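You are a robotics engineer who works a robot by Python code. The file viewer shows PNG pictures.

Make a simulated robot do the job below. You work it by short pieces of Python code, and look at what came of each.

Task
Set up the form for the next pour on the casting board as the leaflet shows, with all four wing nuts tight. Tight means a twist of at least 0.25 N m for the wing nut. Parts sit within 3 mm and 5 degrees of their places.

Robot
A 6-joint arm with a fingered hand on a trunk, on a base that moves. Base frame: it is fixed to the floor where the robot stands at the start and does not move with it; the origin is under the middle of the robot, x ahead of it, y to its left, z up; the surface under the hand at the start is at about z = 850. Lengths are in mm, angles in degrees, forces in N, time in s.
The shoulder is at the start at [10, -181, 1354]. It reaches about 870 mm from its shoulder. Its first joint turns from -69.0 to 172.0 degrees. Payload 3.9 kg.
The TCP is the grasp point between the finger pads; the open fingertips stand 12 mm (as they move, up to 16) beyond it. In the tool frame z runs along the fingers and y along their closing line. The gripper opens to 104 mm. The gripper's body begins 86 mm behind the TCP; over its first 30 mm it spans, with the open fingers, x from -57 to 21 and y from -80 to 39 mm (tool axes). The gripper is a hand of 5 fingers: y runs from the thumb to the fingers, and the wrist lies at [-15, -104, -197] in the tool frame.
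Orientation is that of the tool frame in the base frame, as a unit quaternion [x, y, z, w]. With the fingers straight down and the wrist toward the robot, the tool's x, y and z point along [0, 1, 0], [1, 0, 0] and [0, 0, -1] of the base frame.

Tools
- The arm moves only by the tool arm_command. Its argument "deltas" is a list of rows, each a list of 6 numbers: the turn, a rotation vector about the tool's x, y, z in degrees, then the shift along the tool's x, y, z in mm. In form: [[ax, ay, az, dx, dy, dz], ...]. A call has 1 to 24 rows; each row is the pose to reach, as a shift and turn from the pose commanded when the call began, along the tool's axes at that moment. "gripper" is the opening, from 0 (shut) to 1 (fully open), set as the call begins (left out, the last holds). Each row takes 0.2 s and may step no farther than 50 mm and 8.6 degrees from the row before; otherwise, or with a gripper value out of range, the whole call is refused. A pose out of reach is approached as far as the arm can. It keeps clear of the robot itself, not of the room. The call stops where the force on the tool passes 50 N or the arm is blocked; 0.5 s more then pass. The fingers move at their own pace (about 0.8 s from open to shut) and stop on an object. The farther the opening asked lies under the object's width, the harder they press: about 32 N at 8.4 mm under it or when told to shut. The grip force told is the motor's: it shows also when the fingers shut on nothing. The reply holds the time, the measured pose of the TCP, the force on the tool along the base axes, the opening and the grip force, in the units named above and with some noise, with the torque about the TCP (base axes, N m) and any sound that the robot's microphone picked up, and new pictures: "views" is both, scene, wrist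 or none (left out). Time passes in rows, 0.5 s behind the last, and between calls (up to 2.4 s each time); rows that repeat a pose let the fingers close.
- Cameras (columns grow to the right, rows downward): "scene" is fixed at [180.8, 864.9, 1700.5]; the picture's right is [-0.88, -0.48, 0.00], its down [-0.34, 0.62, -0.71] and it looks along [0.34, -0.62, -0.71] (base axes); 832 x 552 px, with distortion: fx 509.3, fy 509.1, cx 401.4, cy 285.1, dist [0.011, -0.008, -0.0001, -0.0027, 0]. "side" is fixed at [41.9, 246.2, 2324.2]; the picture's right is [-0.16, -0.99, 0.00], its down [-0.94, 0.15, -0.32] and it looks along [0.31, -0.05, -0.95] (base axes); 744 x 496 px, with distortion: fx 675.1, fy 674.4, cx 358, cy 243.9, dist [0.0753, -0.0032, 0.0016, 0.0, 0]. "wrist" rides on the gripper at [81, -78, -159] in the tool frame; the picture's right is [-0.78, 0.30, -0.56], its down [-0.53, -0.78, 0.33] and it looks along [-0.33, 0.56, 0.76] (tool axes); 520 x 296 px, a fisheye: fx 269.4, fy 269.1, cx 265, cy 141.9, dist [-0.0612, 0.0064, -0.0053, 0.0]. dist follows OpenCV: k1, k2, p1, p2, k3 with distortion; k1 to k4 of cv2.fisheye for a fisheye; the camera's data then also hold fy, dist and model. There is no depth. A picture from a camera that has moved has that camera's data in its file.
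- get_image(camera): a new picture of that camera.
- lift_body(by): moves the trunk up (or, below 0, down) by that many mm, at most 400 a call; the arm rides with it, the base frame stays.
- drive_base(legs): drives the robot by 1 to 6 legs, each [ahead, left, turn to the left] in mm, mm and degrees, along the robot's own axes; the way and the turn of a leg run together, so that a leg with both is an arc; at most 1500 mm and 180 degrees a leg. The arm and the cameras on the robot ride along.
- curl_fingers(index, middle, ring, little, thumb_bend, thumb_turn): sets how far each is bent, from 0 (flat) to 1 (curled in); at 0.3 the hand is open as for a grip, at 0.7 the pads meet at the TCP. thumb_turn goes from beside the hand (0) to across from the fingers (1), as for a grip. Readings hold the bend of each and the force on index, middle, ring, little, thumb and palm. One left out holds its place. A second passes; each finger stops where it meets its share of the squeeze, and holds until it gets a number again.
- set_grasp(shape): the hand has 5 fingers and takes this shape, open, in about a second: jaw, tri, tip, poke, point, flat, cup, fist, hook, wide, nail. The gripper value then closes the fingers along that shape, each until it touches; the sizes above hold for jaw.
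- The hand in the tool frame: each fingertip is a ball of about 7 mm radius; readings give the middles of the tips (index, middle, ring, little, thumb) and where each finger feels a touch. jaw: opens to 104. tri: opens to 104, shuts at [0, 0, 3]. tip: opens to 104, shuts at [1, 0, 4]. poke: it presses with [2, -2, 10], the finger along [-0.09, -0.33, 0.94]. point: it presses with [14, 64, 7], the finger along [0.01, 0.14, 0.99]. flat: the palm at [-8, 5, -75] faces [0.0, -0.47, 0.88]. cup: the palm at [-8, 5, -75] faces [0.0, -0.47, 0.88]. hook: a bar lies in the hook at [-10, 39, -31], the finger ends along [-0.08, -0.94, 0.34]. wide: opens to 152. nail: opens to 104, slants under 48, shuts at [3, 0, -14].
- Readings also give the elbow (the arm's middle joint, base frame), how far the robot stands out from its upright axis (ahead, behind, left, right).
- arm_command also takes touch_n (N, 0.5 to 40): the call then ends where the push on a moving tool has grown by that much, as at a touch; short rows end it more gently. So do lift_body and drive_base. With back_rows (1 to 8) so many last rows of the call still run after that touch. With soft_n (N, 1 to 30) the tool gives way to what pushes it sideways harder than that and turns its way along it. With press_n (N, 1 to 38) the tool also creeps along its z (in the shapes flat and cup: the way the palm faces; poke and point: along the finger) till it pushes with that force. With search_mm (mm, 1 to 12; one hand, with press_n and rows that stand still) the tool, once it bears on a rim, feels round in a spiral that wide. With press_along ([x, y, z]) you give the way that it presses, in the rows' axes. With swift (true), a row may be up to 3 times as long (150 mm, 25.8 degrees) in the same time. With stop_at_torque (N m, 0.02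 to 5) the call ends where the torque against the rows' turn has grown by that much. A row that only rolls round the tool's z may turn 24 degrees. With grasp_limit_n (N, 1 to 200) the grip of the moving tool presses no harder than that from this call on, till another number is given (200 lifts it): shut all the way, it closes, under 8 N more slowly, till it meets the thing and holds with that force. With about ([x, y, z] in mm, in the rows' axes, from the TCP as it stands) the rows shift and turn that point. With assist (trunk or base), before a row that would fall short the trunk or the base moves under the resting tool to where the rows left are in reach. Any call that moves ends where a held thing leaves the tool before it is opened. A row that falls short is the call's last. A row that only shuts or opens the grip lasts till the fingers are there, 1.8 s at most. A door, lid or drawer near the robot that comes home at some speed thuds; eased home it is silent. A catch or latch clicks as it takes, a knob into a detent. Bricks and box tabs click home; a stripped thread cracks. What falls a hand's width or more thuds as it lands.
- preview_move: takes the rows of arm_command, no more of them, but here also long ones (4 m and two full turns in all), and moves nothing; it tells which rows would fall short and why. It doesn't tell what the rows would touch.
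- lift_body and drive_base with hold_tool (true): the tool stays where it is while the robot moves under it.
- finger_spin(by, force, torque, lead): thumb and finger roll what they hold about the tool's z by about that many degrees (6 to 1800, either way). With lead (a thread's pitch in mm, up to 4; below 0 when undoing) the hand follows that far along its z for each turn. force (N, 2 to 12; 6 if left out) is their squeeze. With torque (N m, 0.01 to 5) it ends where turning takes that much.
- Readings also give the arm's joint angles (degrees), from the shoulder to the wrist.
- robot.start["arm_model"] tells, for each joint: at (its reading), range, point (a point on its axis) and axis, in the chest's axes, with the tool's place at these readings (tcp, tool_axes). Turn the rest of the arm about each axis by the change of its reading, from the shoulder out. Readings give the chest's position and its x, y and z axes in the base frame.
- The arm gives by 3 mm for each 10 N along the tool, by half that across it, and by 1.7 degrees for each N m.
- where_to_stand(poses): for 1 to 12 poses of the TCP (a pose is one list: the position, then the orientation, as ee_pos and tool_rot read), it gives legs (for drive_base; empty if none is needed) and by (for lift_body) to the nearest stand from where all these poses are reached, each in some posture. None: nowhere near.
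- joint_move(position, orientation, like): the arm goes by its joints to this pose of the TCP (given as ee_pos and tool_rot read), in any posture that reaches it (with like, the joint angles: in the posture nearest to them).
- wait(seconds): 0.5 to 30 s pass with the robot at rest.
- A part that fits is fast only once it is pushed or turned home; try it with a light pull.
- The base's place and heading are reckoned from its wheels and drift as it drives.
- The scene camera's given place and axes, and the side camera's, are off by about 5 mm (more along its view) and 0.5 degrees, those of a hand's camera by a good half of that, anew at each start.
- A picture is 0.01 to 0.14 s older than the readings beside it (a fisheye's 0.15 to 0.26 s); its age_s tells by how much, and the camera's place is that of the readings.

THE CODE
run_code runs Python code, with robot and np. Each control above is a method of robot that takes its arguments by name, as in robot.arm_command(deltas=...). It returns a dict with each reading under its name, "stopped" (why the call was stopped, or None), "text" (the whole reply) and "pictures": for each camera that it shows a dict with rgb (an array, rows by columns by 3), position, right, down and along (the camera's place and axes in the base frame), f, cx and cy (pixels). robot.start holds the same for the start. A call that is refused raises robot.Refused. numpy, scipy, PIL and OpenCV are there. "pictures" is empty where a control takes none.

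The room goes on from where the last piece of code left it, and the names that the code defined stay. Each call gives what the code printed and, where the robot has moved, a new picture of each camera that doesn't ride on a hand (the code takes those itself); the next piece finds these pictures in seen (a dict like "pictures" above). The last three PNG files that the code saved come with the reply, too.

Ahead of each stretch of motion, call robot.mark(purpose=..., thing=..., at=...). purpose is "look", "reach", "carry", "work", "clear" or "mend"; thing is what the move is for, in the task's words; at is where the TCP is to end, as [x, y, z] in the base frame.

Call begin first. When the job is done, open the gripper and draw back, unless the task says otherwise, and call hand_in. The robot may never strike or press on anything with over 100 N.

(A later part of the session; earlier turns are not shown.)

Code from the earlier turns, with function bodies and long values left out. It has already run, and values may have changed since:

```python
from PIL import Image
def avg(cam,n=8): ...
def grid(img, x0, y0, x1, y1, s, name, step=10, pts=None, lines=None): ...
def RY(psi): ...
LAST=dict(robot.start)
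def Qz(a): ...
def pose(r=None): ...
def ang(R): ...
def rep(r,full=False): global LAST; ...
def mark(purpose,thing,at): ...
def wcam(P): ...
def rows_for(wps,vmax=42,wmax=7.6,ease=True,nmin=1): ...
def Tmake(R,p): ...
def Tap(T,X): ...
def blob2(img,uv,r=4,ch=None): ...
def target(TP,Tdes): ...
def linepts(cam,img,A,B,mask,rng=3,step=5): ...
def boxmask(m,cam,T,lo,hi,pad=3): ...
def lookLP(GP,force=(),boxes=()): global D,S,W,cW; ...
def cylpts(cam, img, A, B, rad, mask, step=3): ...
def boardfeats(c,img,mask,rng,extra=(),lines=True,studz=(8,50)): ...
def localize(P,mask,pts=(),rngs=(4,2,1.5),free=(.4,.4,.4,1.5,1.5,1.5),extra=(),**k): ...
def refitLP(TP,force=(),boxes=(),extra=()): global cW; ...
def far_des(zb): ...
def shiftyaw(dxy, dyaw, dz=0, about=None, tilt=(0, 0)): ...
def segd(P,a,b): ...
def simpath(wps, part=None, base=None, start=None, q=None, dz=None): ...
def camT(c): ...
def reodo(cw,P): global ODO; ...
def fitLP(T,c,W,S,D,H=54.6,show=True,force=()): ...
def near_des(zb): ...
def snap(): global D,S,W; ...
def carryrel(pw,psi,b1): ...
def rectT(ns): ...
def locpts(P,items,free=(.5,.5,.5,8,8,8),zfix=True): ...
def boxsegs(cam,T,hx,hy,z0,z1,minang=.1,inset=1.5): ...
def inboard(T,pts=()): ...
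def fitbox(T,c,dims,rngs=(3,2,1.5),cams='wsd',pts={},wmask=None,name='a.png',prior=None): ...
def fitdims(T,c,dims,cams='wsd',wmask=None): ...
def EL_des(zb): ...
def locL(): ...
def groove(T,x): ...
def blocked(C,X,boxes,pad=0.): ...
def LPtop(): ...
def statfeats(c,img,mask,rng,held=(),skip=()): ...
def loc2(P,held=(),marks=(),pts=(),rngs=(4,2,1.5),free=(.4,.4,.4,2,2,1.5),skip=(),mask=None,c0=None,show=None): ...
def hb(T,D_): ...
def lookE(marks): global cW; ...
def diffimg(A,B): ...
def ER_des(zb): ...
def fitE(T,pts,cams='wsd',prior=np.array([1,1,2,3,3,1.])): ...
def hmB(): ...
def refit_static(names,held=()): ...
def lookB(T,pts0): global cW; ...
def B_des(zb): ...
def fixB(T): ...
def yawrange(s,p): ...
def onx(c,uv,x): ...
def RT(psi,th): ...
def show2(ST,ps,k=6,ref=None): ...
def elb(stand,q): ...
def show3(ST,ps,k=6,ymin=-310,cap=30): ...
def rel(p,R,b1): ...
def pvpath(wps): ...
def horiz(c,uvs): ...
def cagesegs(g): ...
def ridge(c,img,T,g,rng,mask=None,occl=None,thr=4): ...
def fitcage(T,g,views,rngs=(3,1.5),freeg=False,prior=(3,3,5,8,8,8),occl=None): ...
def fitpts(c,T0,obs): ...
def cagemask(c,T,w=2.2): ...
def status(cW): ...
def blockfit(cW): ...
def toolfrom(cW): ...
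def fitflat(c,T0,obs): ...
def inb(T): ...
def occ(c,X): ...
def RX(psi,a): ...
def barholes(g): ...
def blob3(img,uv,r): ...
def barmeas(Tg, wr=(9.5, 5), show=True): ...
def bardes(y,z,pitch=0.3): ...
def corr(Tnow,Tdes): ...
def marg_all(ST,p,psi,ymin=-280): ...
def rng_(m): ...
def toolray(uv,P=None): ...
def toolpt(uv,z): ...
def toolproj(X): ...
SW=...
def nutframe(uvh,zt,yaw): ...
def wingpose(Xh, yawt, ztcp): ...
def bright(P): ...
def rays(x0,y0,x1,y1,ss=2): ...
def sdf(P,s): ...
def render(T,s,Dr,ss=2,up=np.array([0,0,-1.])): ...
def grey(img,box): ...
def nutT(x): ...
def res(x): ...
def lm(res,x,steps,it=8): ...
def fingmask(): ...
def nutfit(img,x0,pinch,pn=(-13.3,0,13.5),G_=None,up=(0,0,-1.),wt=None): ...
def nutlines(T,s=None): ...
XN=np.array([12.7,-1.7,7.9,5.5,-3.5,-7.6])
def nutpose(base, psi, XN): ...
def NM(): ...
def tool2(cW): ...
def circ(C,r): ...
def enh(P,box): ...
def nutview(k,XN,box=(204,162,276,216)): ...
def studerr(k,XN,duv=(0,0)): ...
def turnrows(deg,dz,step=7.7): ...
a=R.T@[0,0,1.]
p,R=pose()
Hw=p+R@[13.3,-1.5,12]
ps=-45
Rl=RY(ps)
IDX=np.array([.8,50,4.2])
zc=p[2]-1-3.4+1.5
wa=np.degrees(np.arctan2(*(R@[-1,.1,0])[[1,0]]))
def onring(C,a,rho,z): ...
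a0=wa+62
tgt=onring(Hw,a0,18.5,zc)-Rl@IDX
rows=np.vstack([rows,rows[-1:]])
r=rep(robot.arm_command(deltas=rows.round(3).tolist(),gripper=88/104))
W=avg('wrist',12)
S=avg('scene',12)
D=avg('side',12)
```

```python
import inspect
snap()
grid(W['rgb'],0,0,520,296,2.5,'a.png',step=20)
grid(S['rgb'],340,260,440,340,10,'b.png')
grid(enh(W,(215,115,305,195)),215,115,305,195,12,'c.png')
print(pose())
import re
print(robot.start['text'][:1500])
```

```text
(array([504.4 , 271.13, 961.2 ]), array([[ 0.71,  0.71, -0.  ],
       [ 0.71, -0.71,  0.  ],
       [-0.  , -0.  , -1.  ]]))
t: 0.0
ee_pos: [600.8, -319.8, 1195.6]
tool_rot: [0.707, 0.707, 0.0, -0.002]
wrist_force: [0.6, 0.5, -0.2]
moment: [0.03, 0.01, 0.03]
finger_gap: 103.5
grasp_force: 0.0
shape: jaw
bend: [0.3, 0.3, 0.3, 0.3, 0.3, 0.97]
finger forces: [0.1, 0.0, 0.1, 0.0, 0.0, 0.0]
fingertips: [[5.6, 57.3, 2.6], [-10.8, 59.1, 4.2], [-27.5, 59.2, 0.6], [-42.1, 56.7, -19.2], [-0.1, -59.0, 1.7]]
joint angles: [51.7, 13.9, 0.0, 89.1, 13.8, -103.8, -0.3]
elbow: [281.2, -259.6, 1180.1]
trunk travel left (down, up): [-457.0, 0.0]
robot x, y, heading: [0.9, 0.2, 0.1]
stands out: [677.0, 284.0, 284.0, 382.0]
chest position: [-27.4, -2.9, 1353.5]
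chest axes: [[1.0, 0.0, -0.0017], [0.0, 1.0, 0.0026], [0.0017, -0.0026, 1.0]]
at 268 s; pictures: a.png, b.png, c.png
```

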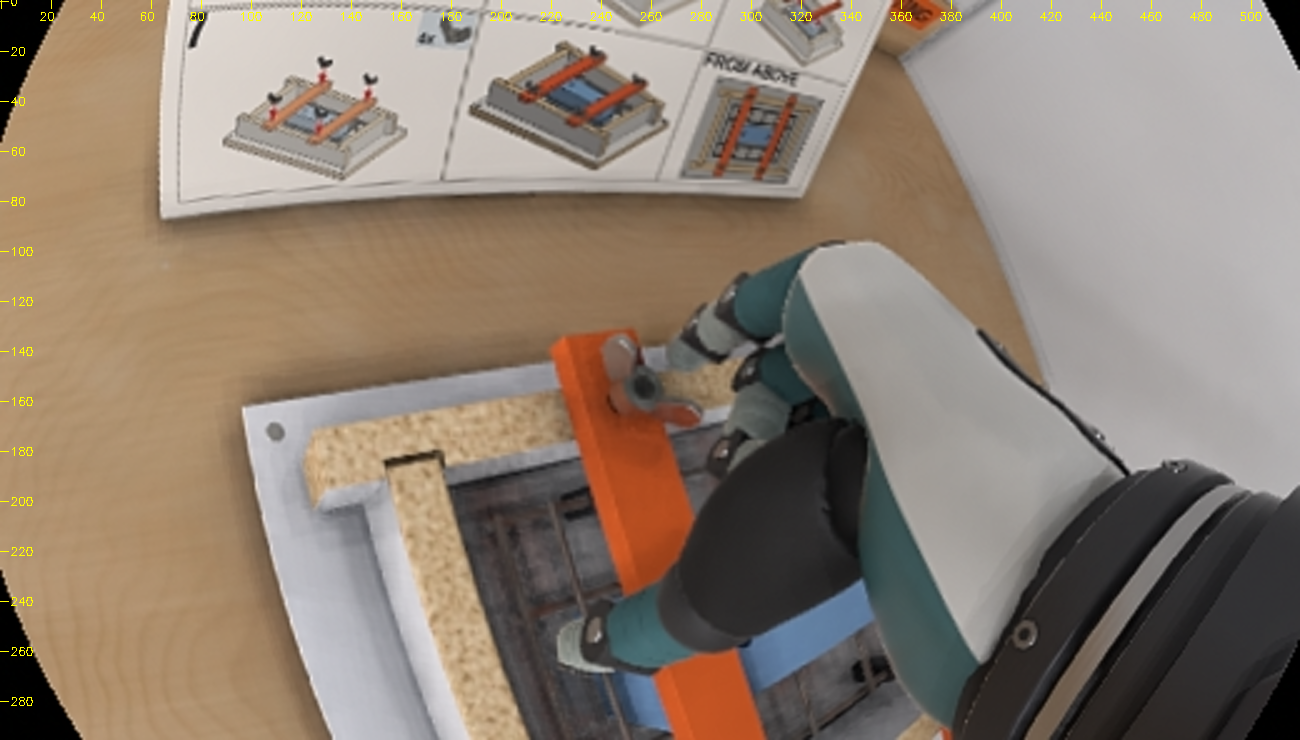

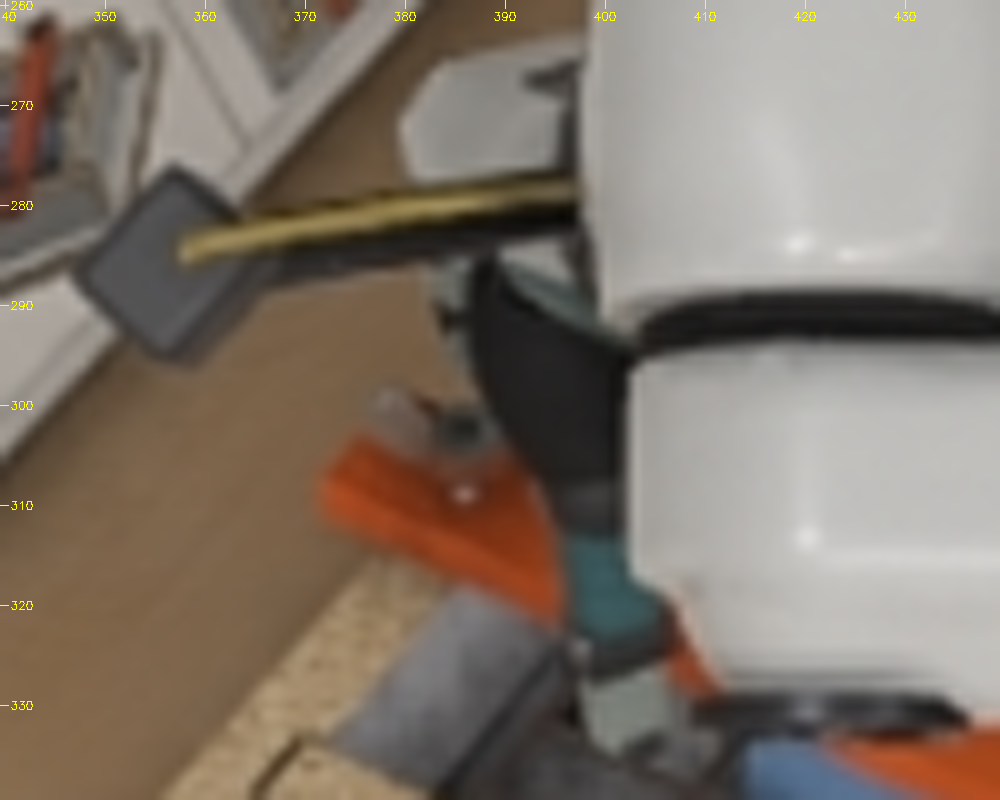

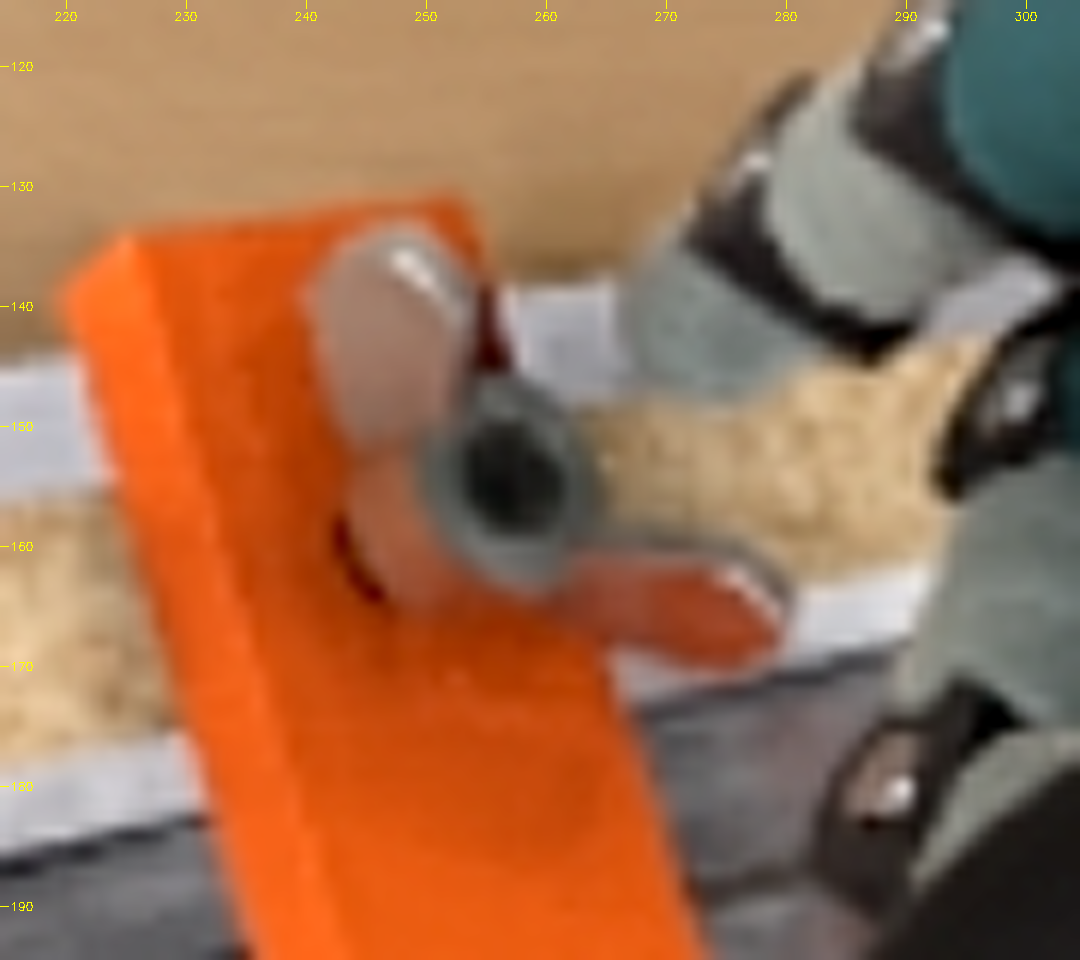

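```python
def spinrows(a_s,a_e,rho0,rho1,dz,step=30,R=None,dC=(0,0)):
    R=Rl if R is None else R
    n=int(np.ceil(abs(a_e-a_s)/step-1e-6)); P0=onring([0,0],a_s,rho0,0); rows=[]
    for i in range(1,n+1):
        u=i/n; w=min(1,i/3); P=onring(np.array(dC)*w,a_s+(a_e-a_s)*u,rho0+(rho1-rho0)*w,dz*u); rows.append([0,0,0]+[float(v) for v in (R.T@(P-P0)).round(3)])
    return rows
W0,S0,D0=W,S,D; P0_=pose()
rows=spinrows(a0,a0-360,18.5,18.0,0,step=20)
print(len(rows),robot.preview_move(deltas=rows)['text'][:200])
mark('work','wing nut',onring(Hw,a0,18,957)-Rl@IDX)
r=rep(robot.arm_command(deltas=rows,touch_n=4)); print(r['finger forces'],r.get('touch')); print(r['text'][-400:])
snap()
grid(enh(W,(215,115,305,195)),215,115,305,195,12,'c.png');grid(S['rgb'],340,260,440,340,10,'b.png')
```

```text
18 every row is in reach
fingertips at the last pose, as now bent (base frame): [[547.0, 243.0, 958.0], [503.0, 275.0, 1009.0], [489.0, 265.0, 1017.0], [480.0, 257.0, 1024.0], [474.0, 315.0, 959.0]]
t 272.8 stop None p [504.5 270.5 961.6] ypr [-44.84   0.06   0.15] F [1.2, 0.6, -0.4] M [-0.02, -0.02, 0.11] gap 87.4 gf 0.0 q [42, -2, 0, 52, -38, -85, 76]
[2.1, 0.0, 0.0, 0.1, 0.0, 0.0] [[-3.8, 48.6, 2.4], None, None, None, None]
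t angles: [42.4, -2.4, 0.0, 52.2, -37.6, -85.3, 76.0]
elbow: [142.2, 226.3, 1132.3]
joints allow a turn about the tool's z of: [30.0, -140.0]
trunk travel left (down, up): [-458.0, -1.0]
robot x, y, heading: [-160.3, 240.1, 30.6]
stands out: [636.0, 312.0, 292.0, 368.0]
chest position: [-184.6, 221.4, 1353.3]
chest axes: [[0.8626, 0.5058, -0.002], [-0.5058, 0.8627, 0.0021], [0.0028, -0.0008, 1.0]]
at 273 s; pictures: scene, side, c.png, b.png
```

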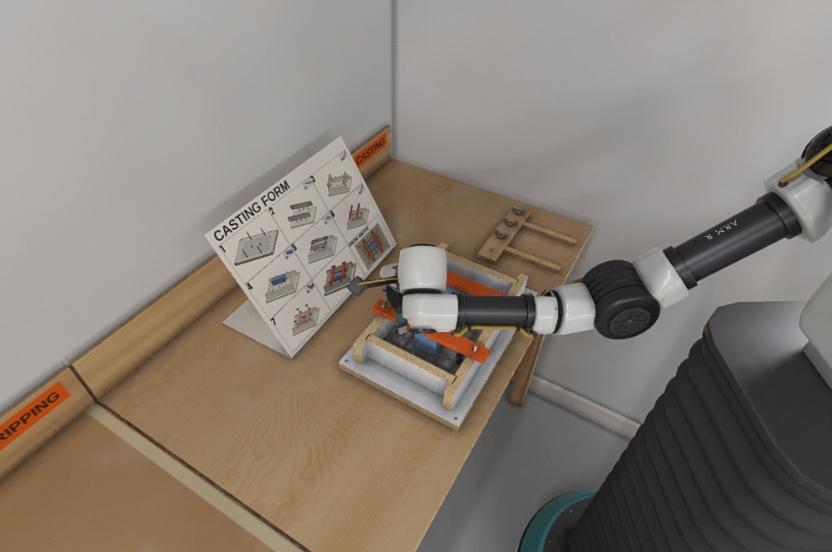

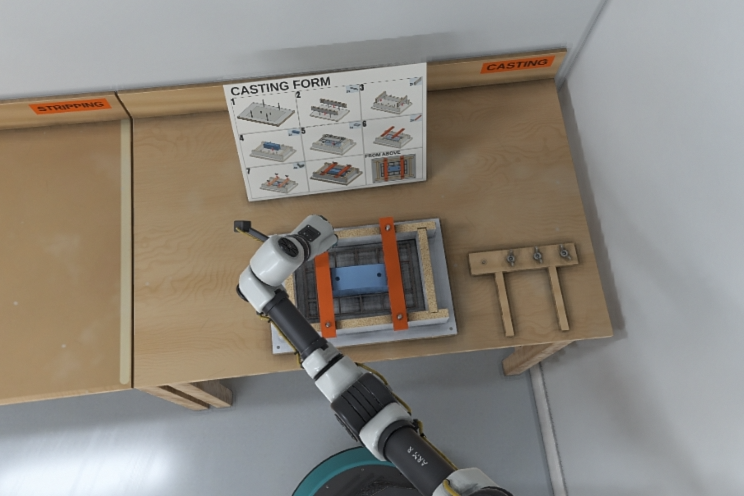

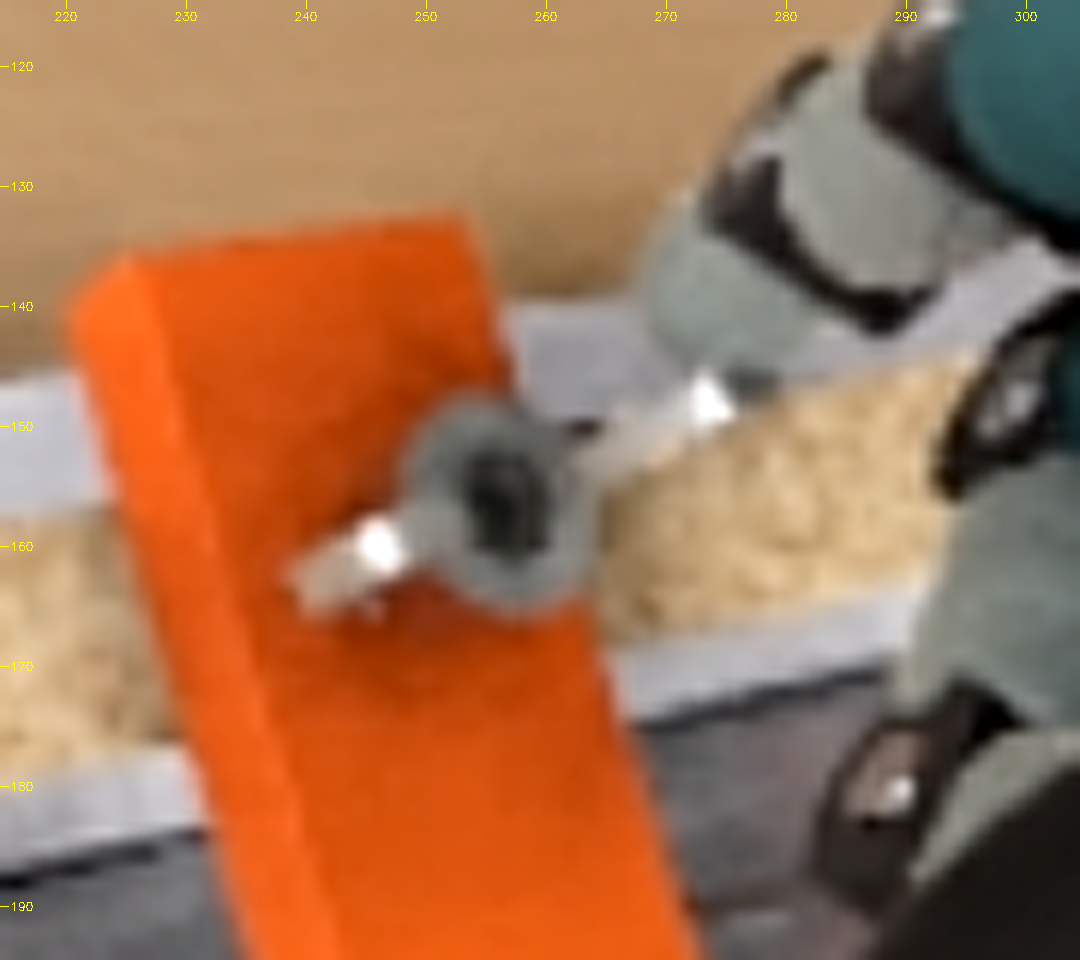

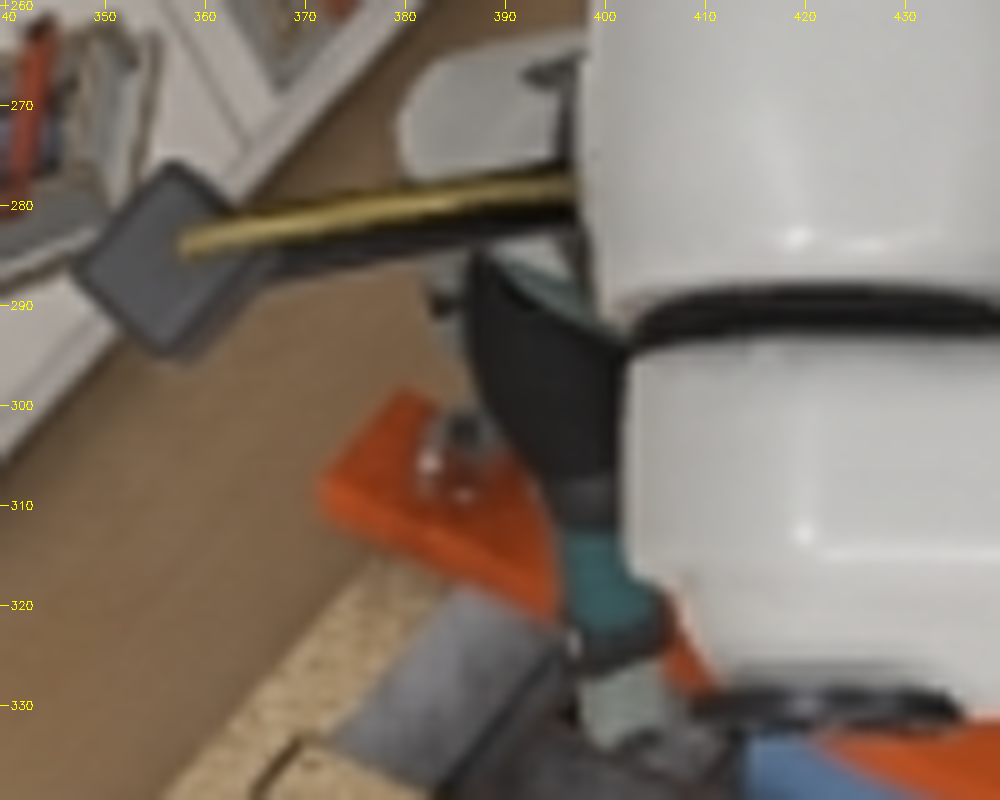

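```python
W1,S1=W,S; a0-=360
rows=spinrows(a0,a0-720,18.0,18.0,-2.8,step=30)
mark('work','wing nut',onring(Hw,a0,18,954.2)-Rl@IDX)
r=rep(robot.arm_command(deltas=rows,touch_n=5)); print(r['finger forces'],r.get('touch'),r['fingertips'][0]); print(r['text'][:200])
snap()
grid(enh(W,(215,115,305,195)),215,115,305,195,12,'c.png');grid(S['rgb'],360,280,410,325,20,'b.png')
```

```text
t 280.3 stop stopped in row 19: the force on the tool changed by as much as was asked; the commanded pose now lies on the row's line, as far along as the tool got p [487.3 304.2 958.6] ypr [-44.99   0.17   0.19] F [-0.6, 0.6, 0.1] M [0.0, 0.0, -0.02] gap 89.1 gf 0.2 q [43, -6, 0, 51, -41, -86, 79]
[0.0, 0.0, 0.1, 0.1, 0.0, 0.0] None [2.2, 50.1, 3.6]
t: 280.3
ee_pos: [493.5, 311.0, 958.6]
tool_rot: [0.922, 0.388, -0.001, -0.002]
wrist_force: [-0.6, 0.6, 0.1]
moment: [0.0, 0.0, -0.02]
finger_gap: 89.1
grasp_force: 0.2
shape: tip
bend: [0.36, 0.93,
at 280 s; pictures: scene, side, c.png, b.png
```

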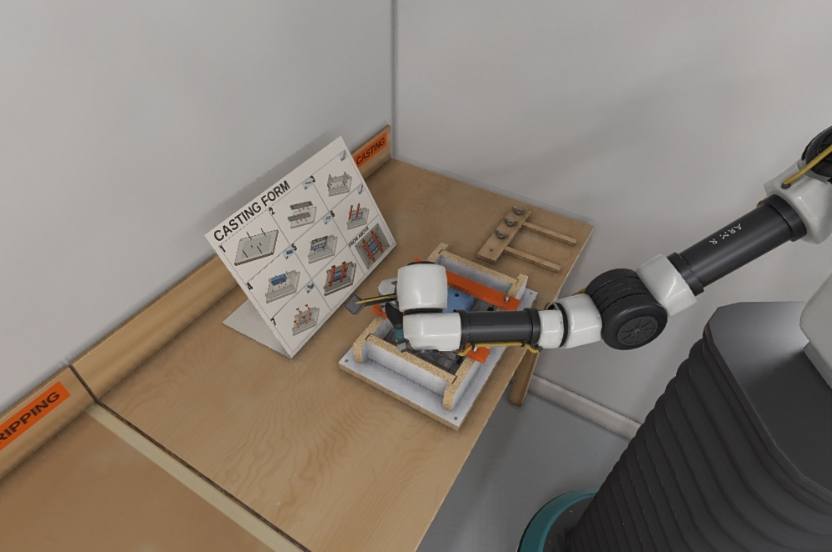

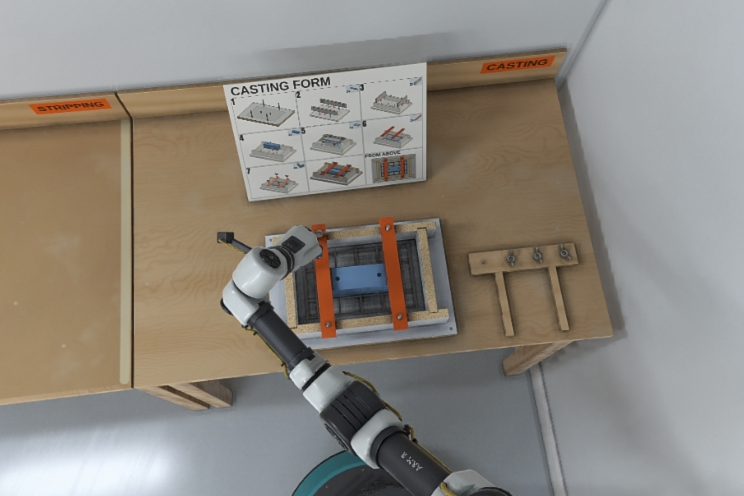

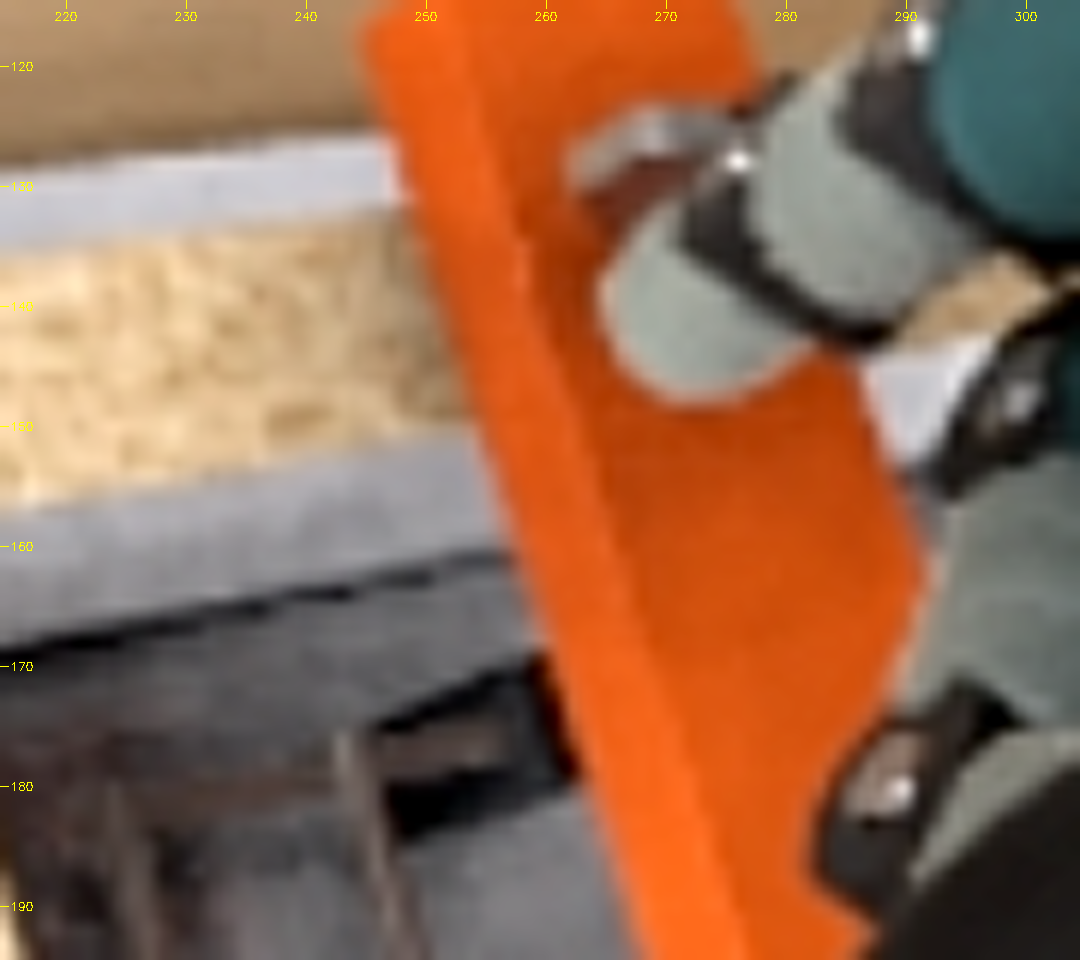

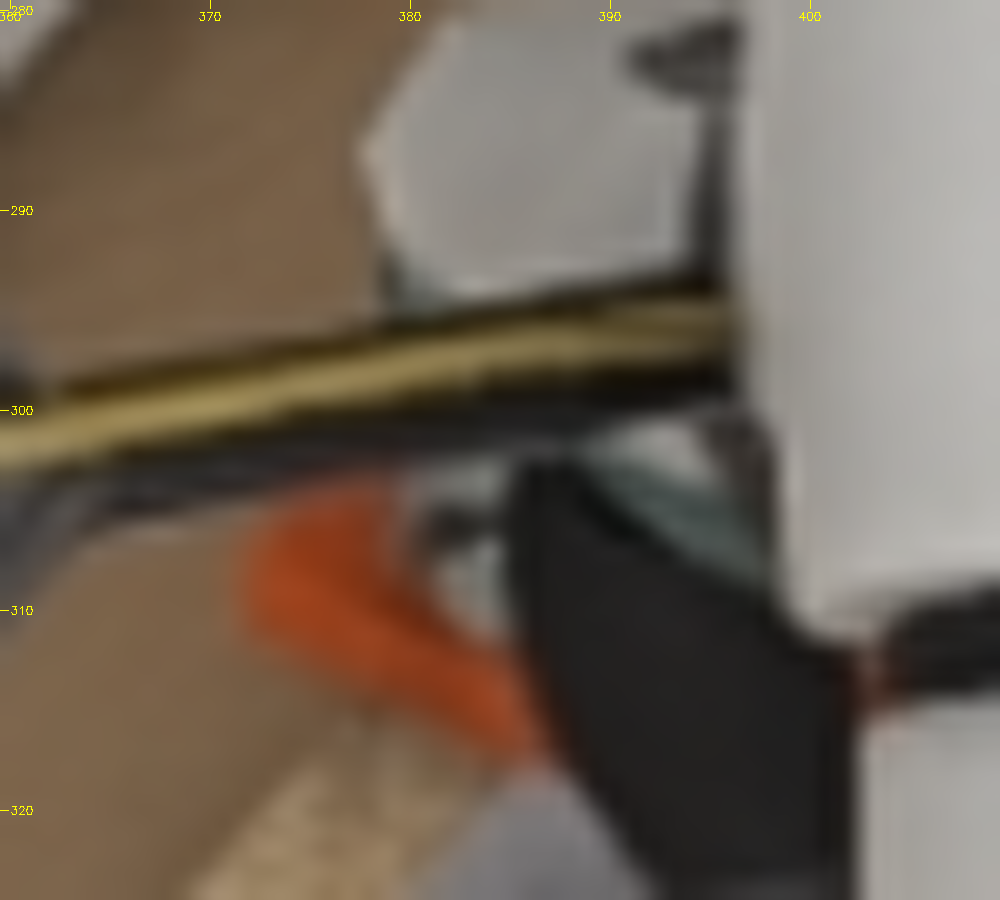

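```python
print(LAST['text'])
p,R=pose(); print('idx',p+R@np.array(LAST['fingertips'][0]), np.degrees(np.arctan2(*((p+R@IDX)-Hw)[1::-1])),np.linalg.norm(((p+R@IDX)-Hw)[:2]))
cW=loc2(W,mask=NM(),show='a.png')
Tt=tool2(cW); print(Tt[:3,3],ang(Tt[:3,:3]),'idx',Tap(Tt,np.array(LAST['fingertips'][0]))-SW['sFL'])
box=(250,100,320,160)
L=[cW.proj(l) for l in nutlines(Tmake(Qz(80),SW['sFL']+[0,0,-6]))]
grid(enh(W,box),*box,16,'b.png',lines=L)
grid(D['rgb'],300,215,345,255,22,'c.png')
```

```text
t: 280.3
ee_pos: [493.5, 311.0, 958.6]
tool_rot: [0.922, 0.388, -0.001, -0.002]
wrist_force: [-0.6, 0.6, 0.1]
moment: [0.0, 0.0, -0.02]
finger_gap: 89.1
grasp_force: 0.2
shape: tip
bend: [0.36, 0.93, 0.95, 0.97, 0.35, 0.98]
finger forces: [0.0, 0.0, 0.1, 0.1, 0.0, 0.0]
fingertips: [[2.2, 50.1, 3.6], [-7.9, -4.1, -47.8], [-25.3, -7.1, -55.0], [-37.6, -7.8, -61.9], [-0.3, -52.3, 3.3]]
joint angles: [42.8, -6.1, 0.0, 50.6, -40.7, -86.0, 78.8]
elbow: [131.0, 242.5, 1133.6]
joints allow a turn about the tool's z of: [30.0, -150.0]
trunk travel left (down, up): [-458.0, -1.0]
robot x, y, heading: [-160.3, 240.2, 30.6]
stands out: [637.0, 312.0, 292.0, 329.0]
chest position: [-186.8, 223.2, 1353.7]
chest axes: [[0.8624, 0.5062, -0.0019], [-0.5062, 0.8624, 0.0016], [0.0024, -0.0004, 1.0]]
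stopped in row 19: the force on the tool changed by as much as was asked; the commanded pose now lies on the row's line, as far along as the tool got
idx [524.24 270.37 954.78] 121.67335406993777 18.736829770863725
loc n 127 adj [ 0.95  5.29 -0.81 25.19 -2.51 -1.92] med 0.65 pts []
[486.66 299.36 962.92] [-44.35   5.67  -0.43] idx [-11.97  11.28  14.08]
at 280 s; pictures: a.png, b.png, c.png
```

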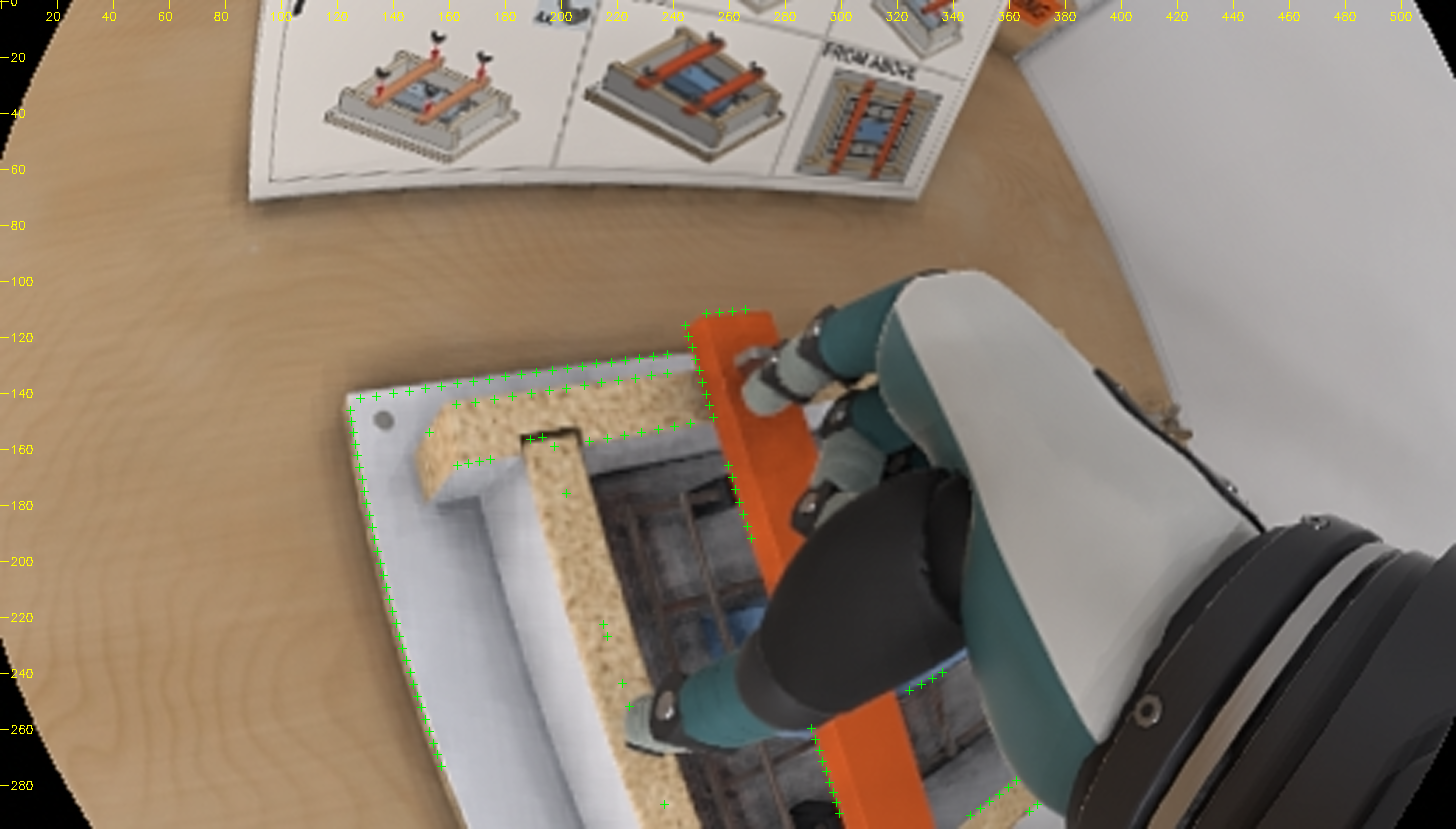

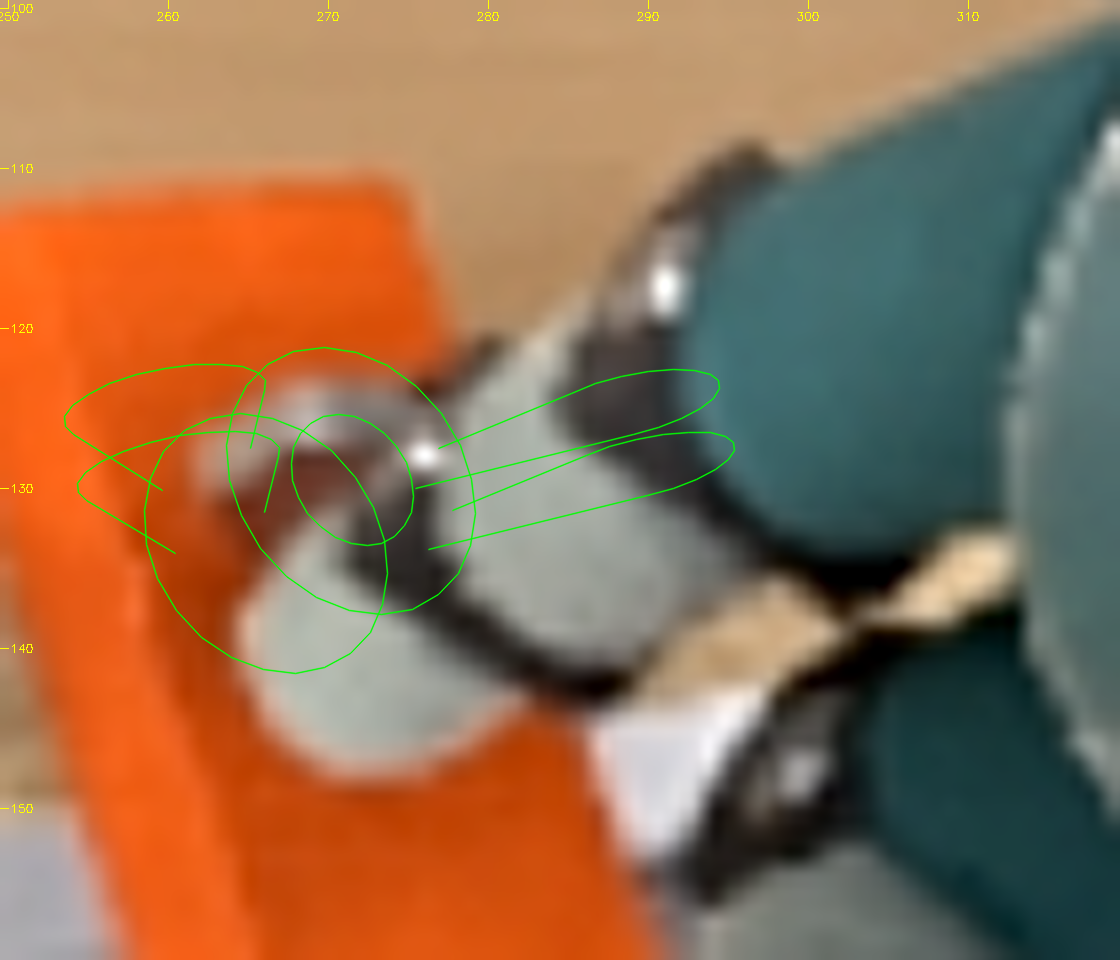

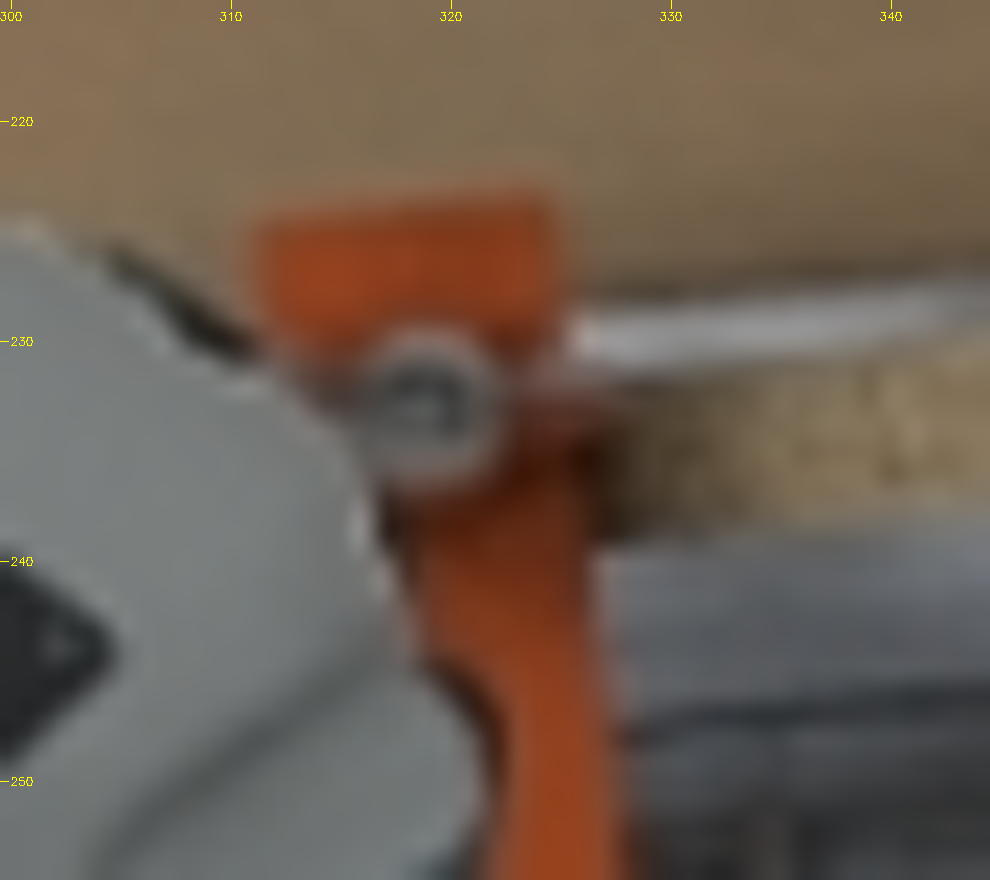

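```python
a0=121.7
rows=spinrows(a0,a0-180,18.7,18.0,-.7,step=10)
mark('work','wing nut',onring(Hw,a0-180,18,954.2)-Rl@IDX)
r=rep(robot.arm_command(deltas=rows,touch_n=8)); print(r['finger forces'],r.get('touch'),r['fingertips'][0])
def idxpos(C=None):
    C=Hw if C is None else C
    p,R=pose(); q=p+R@IDX-C; return round(float(np.degrees(np.arctan2(q[1],q[0]))),1),round(float(np.linalg.norm(q[:2])),1),round(float((p+R@IDX)[2]),1)
print(idxpos())
snap()
grid(enh(W,(215,100,305,180)),215,100,305,180,12,'b.png');grid(D['rgb'],300,215,345,255,22,'c.png')
```

```text
t 284.5 stop None p [510.7 274.3 960.9] ypr [-44.73   0.17   0.19] F [1.7, 0.8, 0.7] M [0.02, -0.02, 0.06] gap 90.5 gf 0.0 q [43, -2, 0, 50, -38, -84, 77]
[1.6, 0.0, 0.0, 0.1, 0.0, 0.0] [[-5.6, 51.4, 5.4], None, None, None, None] [-1.5, 53.5, 3.9]
(-45.1, 19.5, 956.5)
at 284 s; pictures: scene, side, b.png, c.png
```

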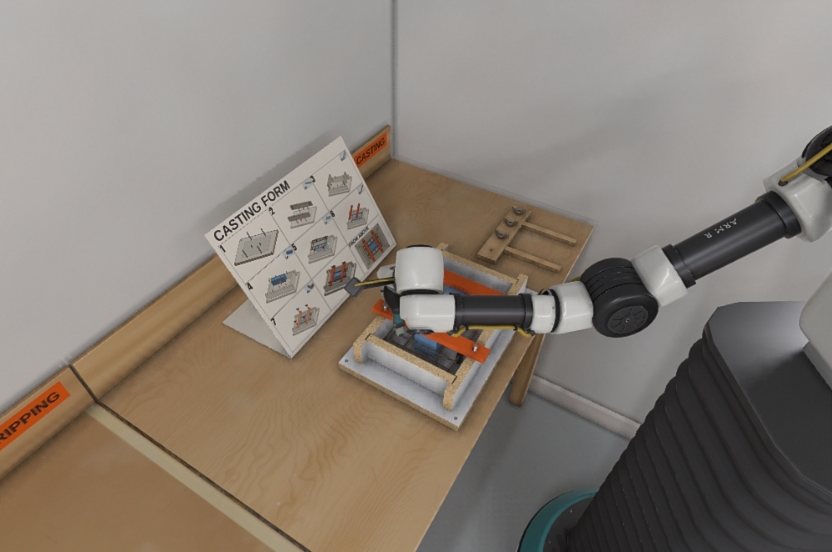

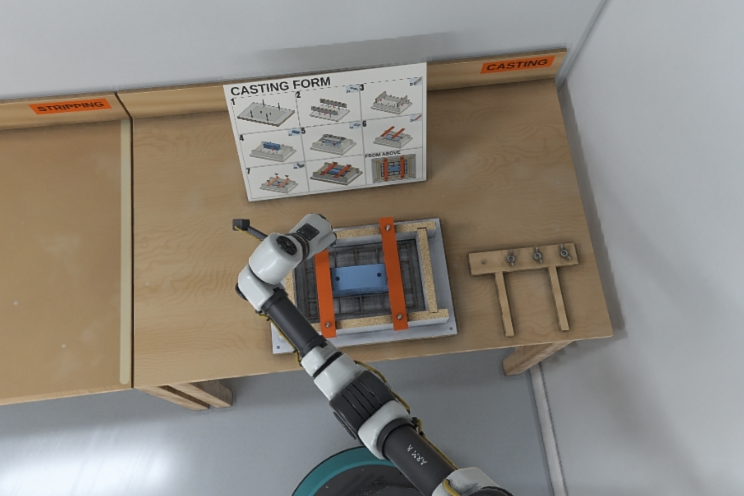

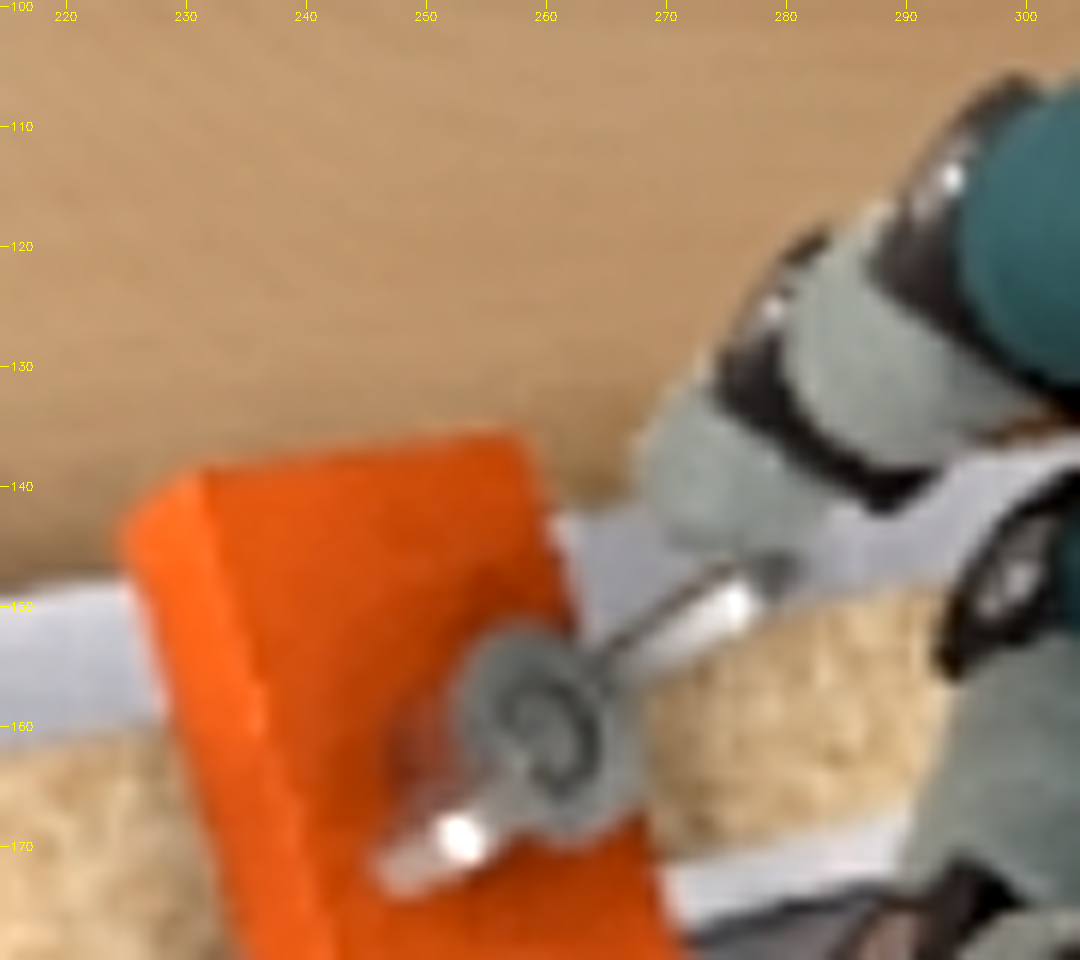

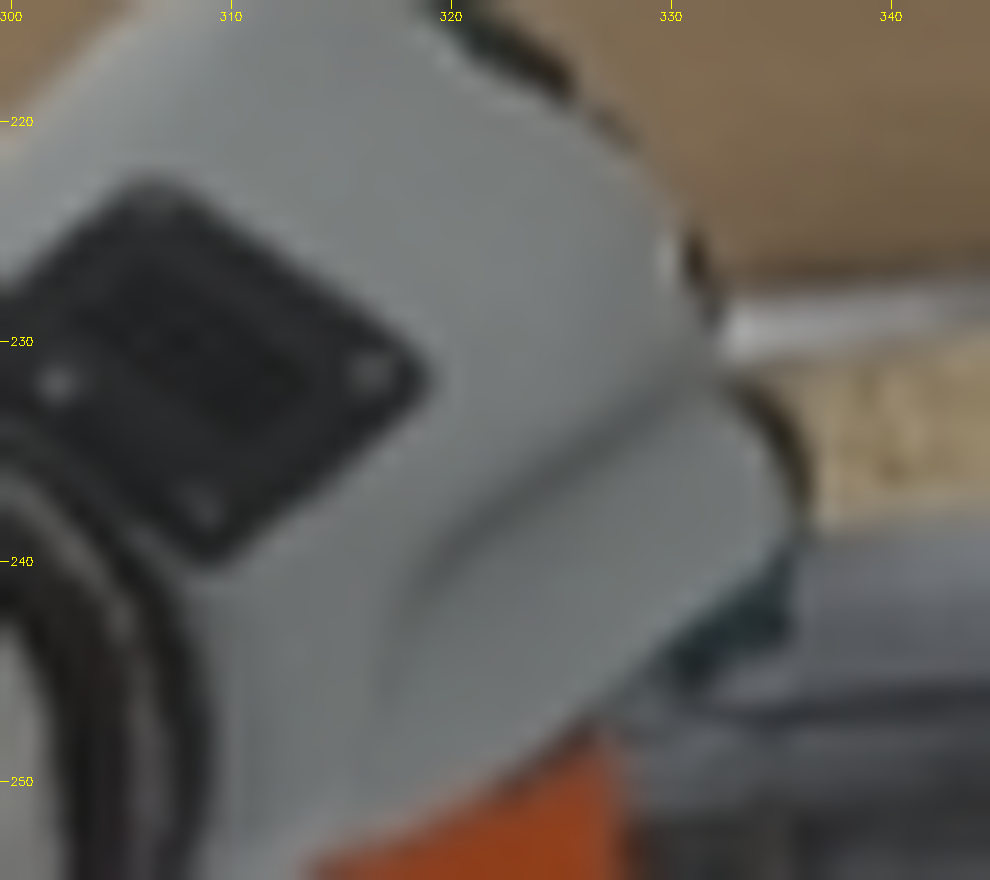

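```python
def spinrows(a_s,a_e,rho0,rho1,dz,step=30,R=None,dC=(0,0),dz0=0):
    R=Rl if R is None else R
    n=int(np.ceil(abs(a_e-a_s)/step-1e-6)); P0=onring([0,0],a_s,rho0,0); rows=[]
    for i in range(1,n+1):
        u=i/n; w=min(1,i/3); P=onring(np.array(dC)*w,a_s+(a_e-a_s)*u,rho0+(rho1-rho0)*w,dz*u+dz0*w); rows.append([0,0,0]+[float(v) for v in (R.T@(P-P0)).round(3)])
    return rows
a0=-45.1
rows=spinrows(a0,a0-360,19.5,18.0,-1.0,step=15,dz0=-4.5)
mark('work','wing nut',onring(Hw,a0-360,18,951)-Rl@IDX)
r=rep(robot.arm_command(deltas=rows,touch_n=9)); print(r['finger forces'],r.get('touch'),r['fingertips'][0])
print(idxpos())
snap()
grid(enh(W,(215,100,305,180)),215,100,305,180,12,'b.png');grid(D['rgb'],300,215,345,255,22,'c.png')
```

```text
t 289.8 stop None p [508.5 273.4 953.1] ypr [-44.73   0.06   0.15] F [2.2, 0.6, 0.9] M [-0.02, -0.02, 0.14] gap 92.8 gf 0.0 q [43, -2, 0, 50, -38, -84, 77]
[2.4, 0.0, 0.1, 0.0, 0.0, 0.0] [[-4.0, 51.8, -1.9], None, None, None, None] [-1.3, 54.7, 4.0]
(-51.8, 18.7, 948.8)
at 290 s; pictures: scene, side, b.png, c.png
```

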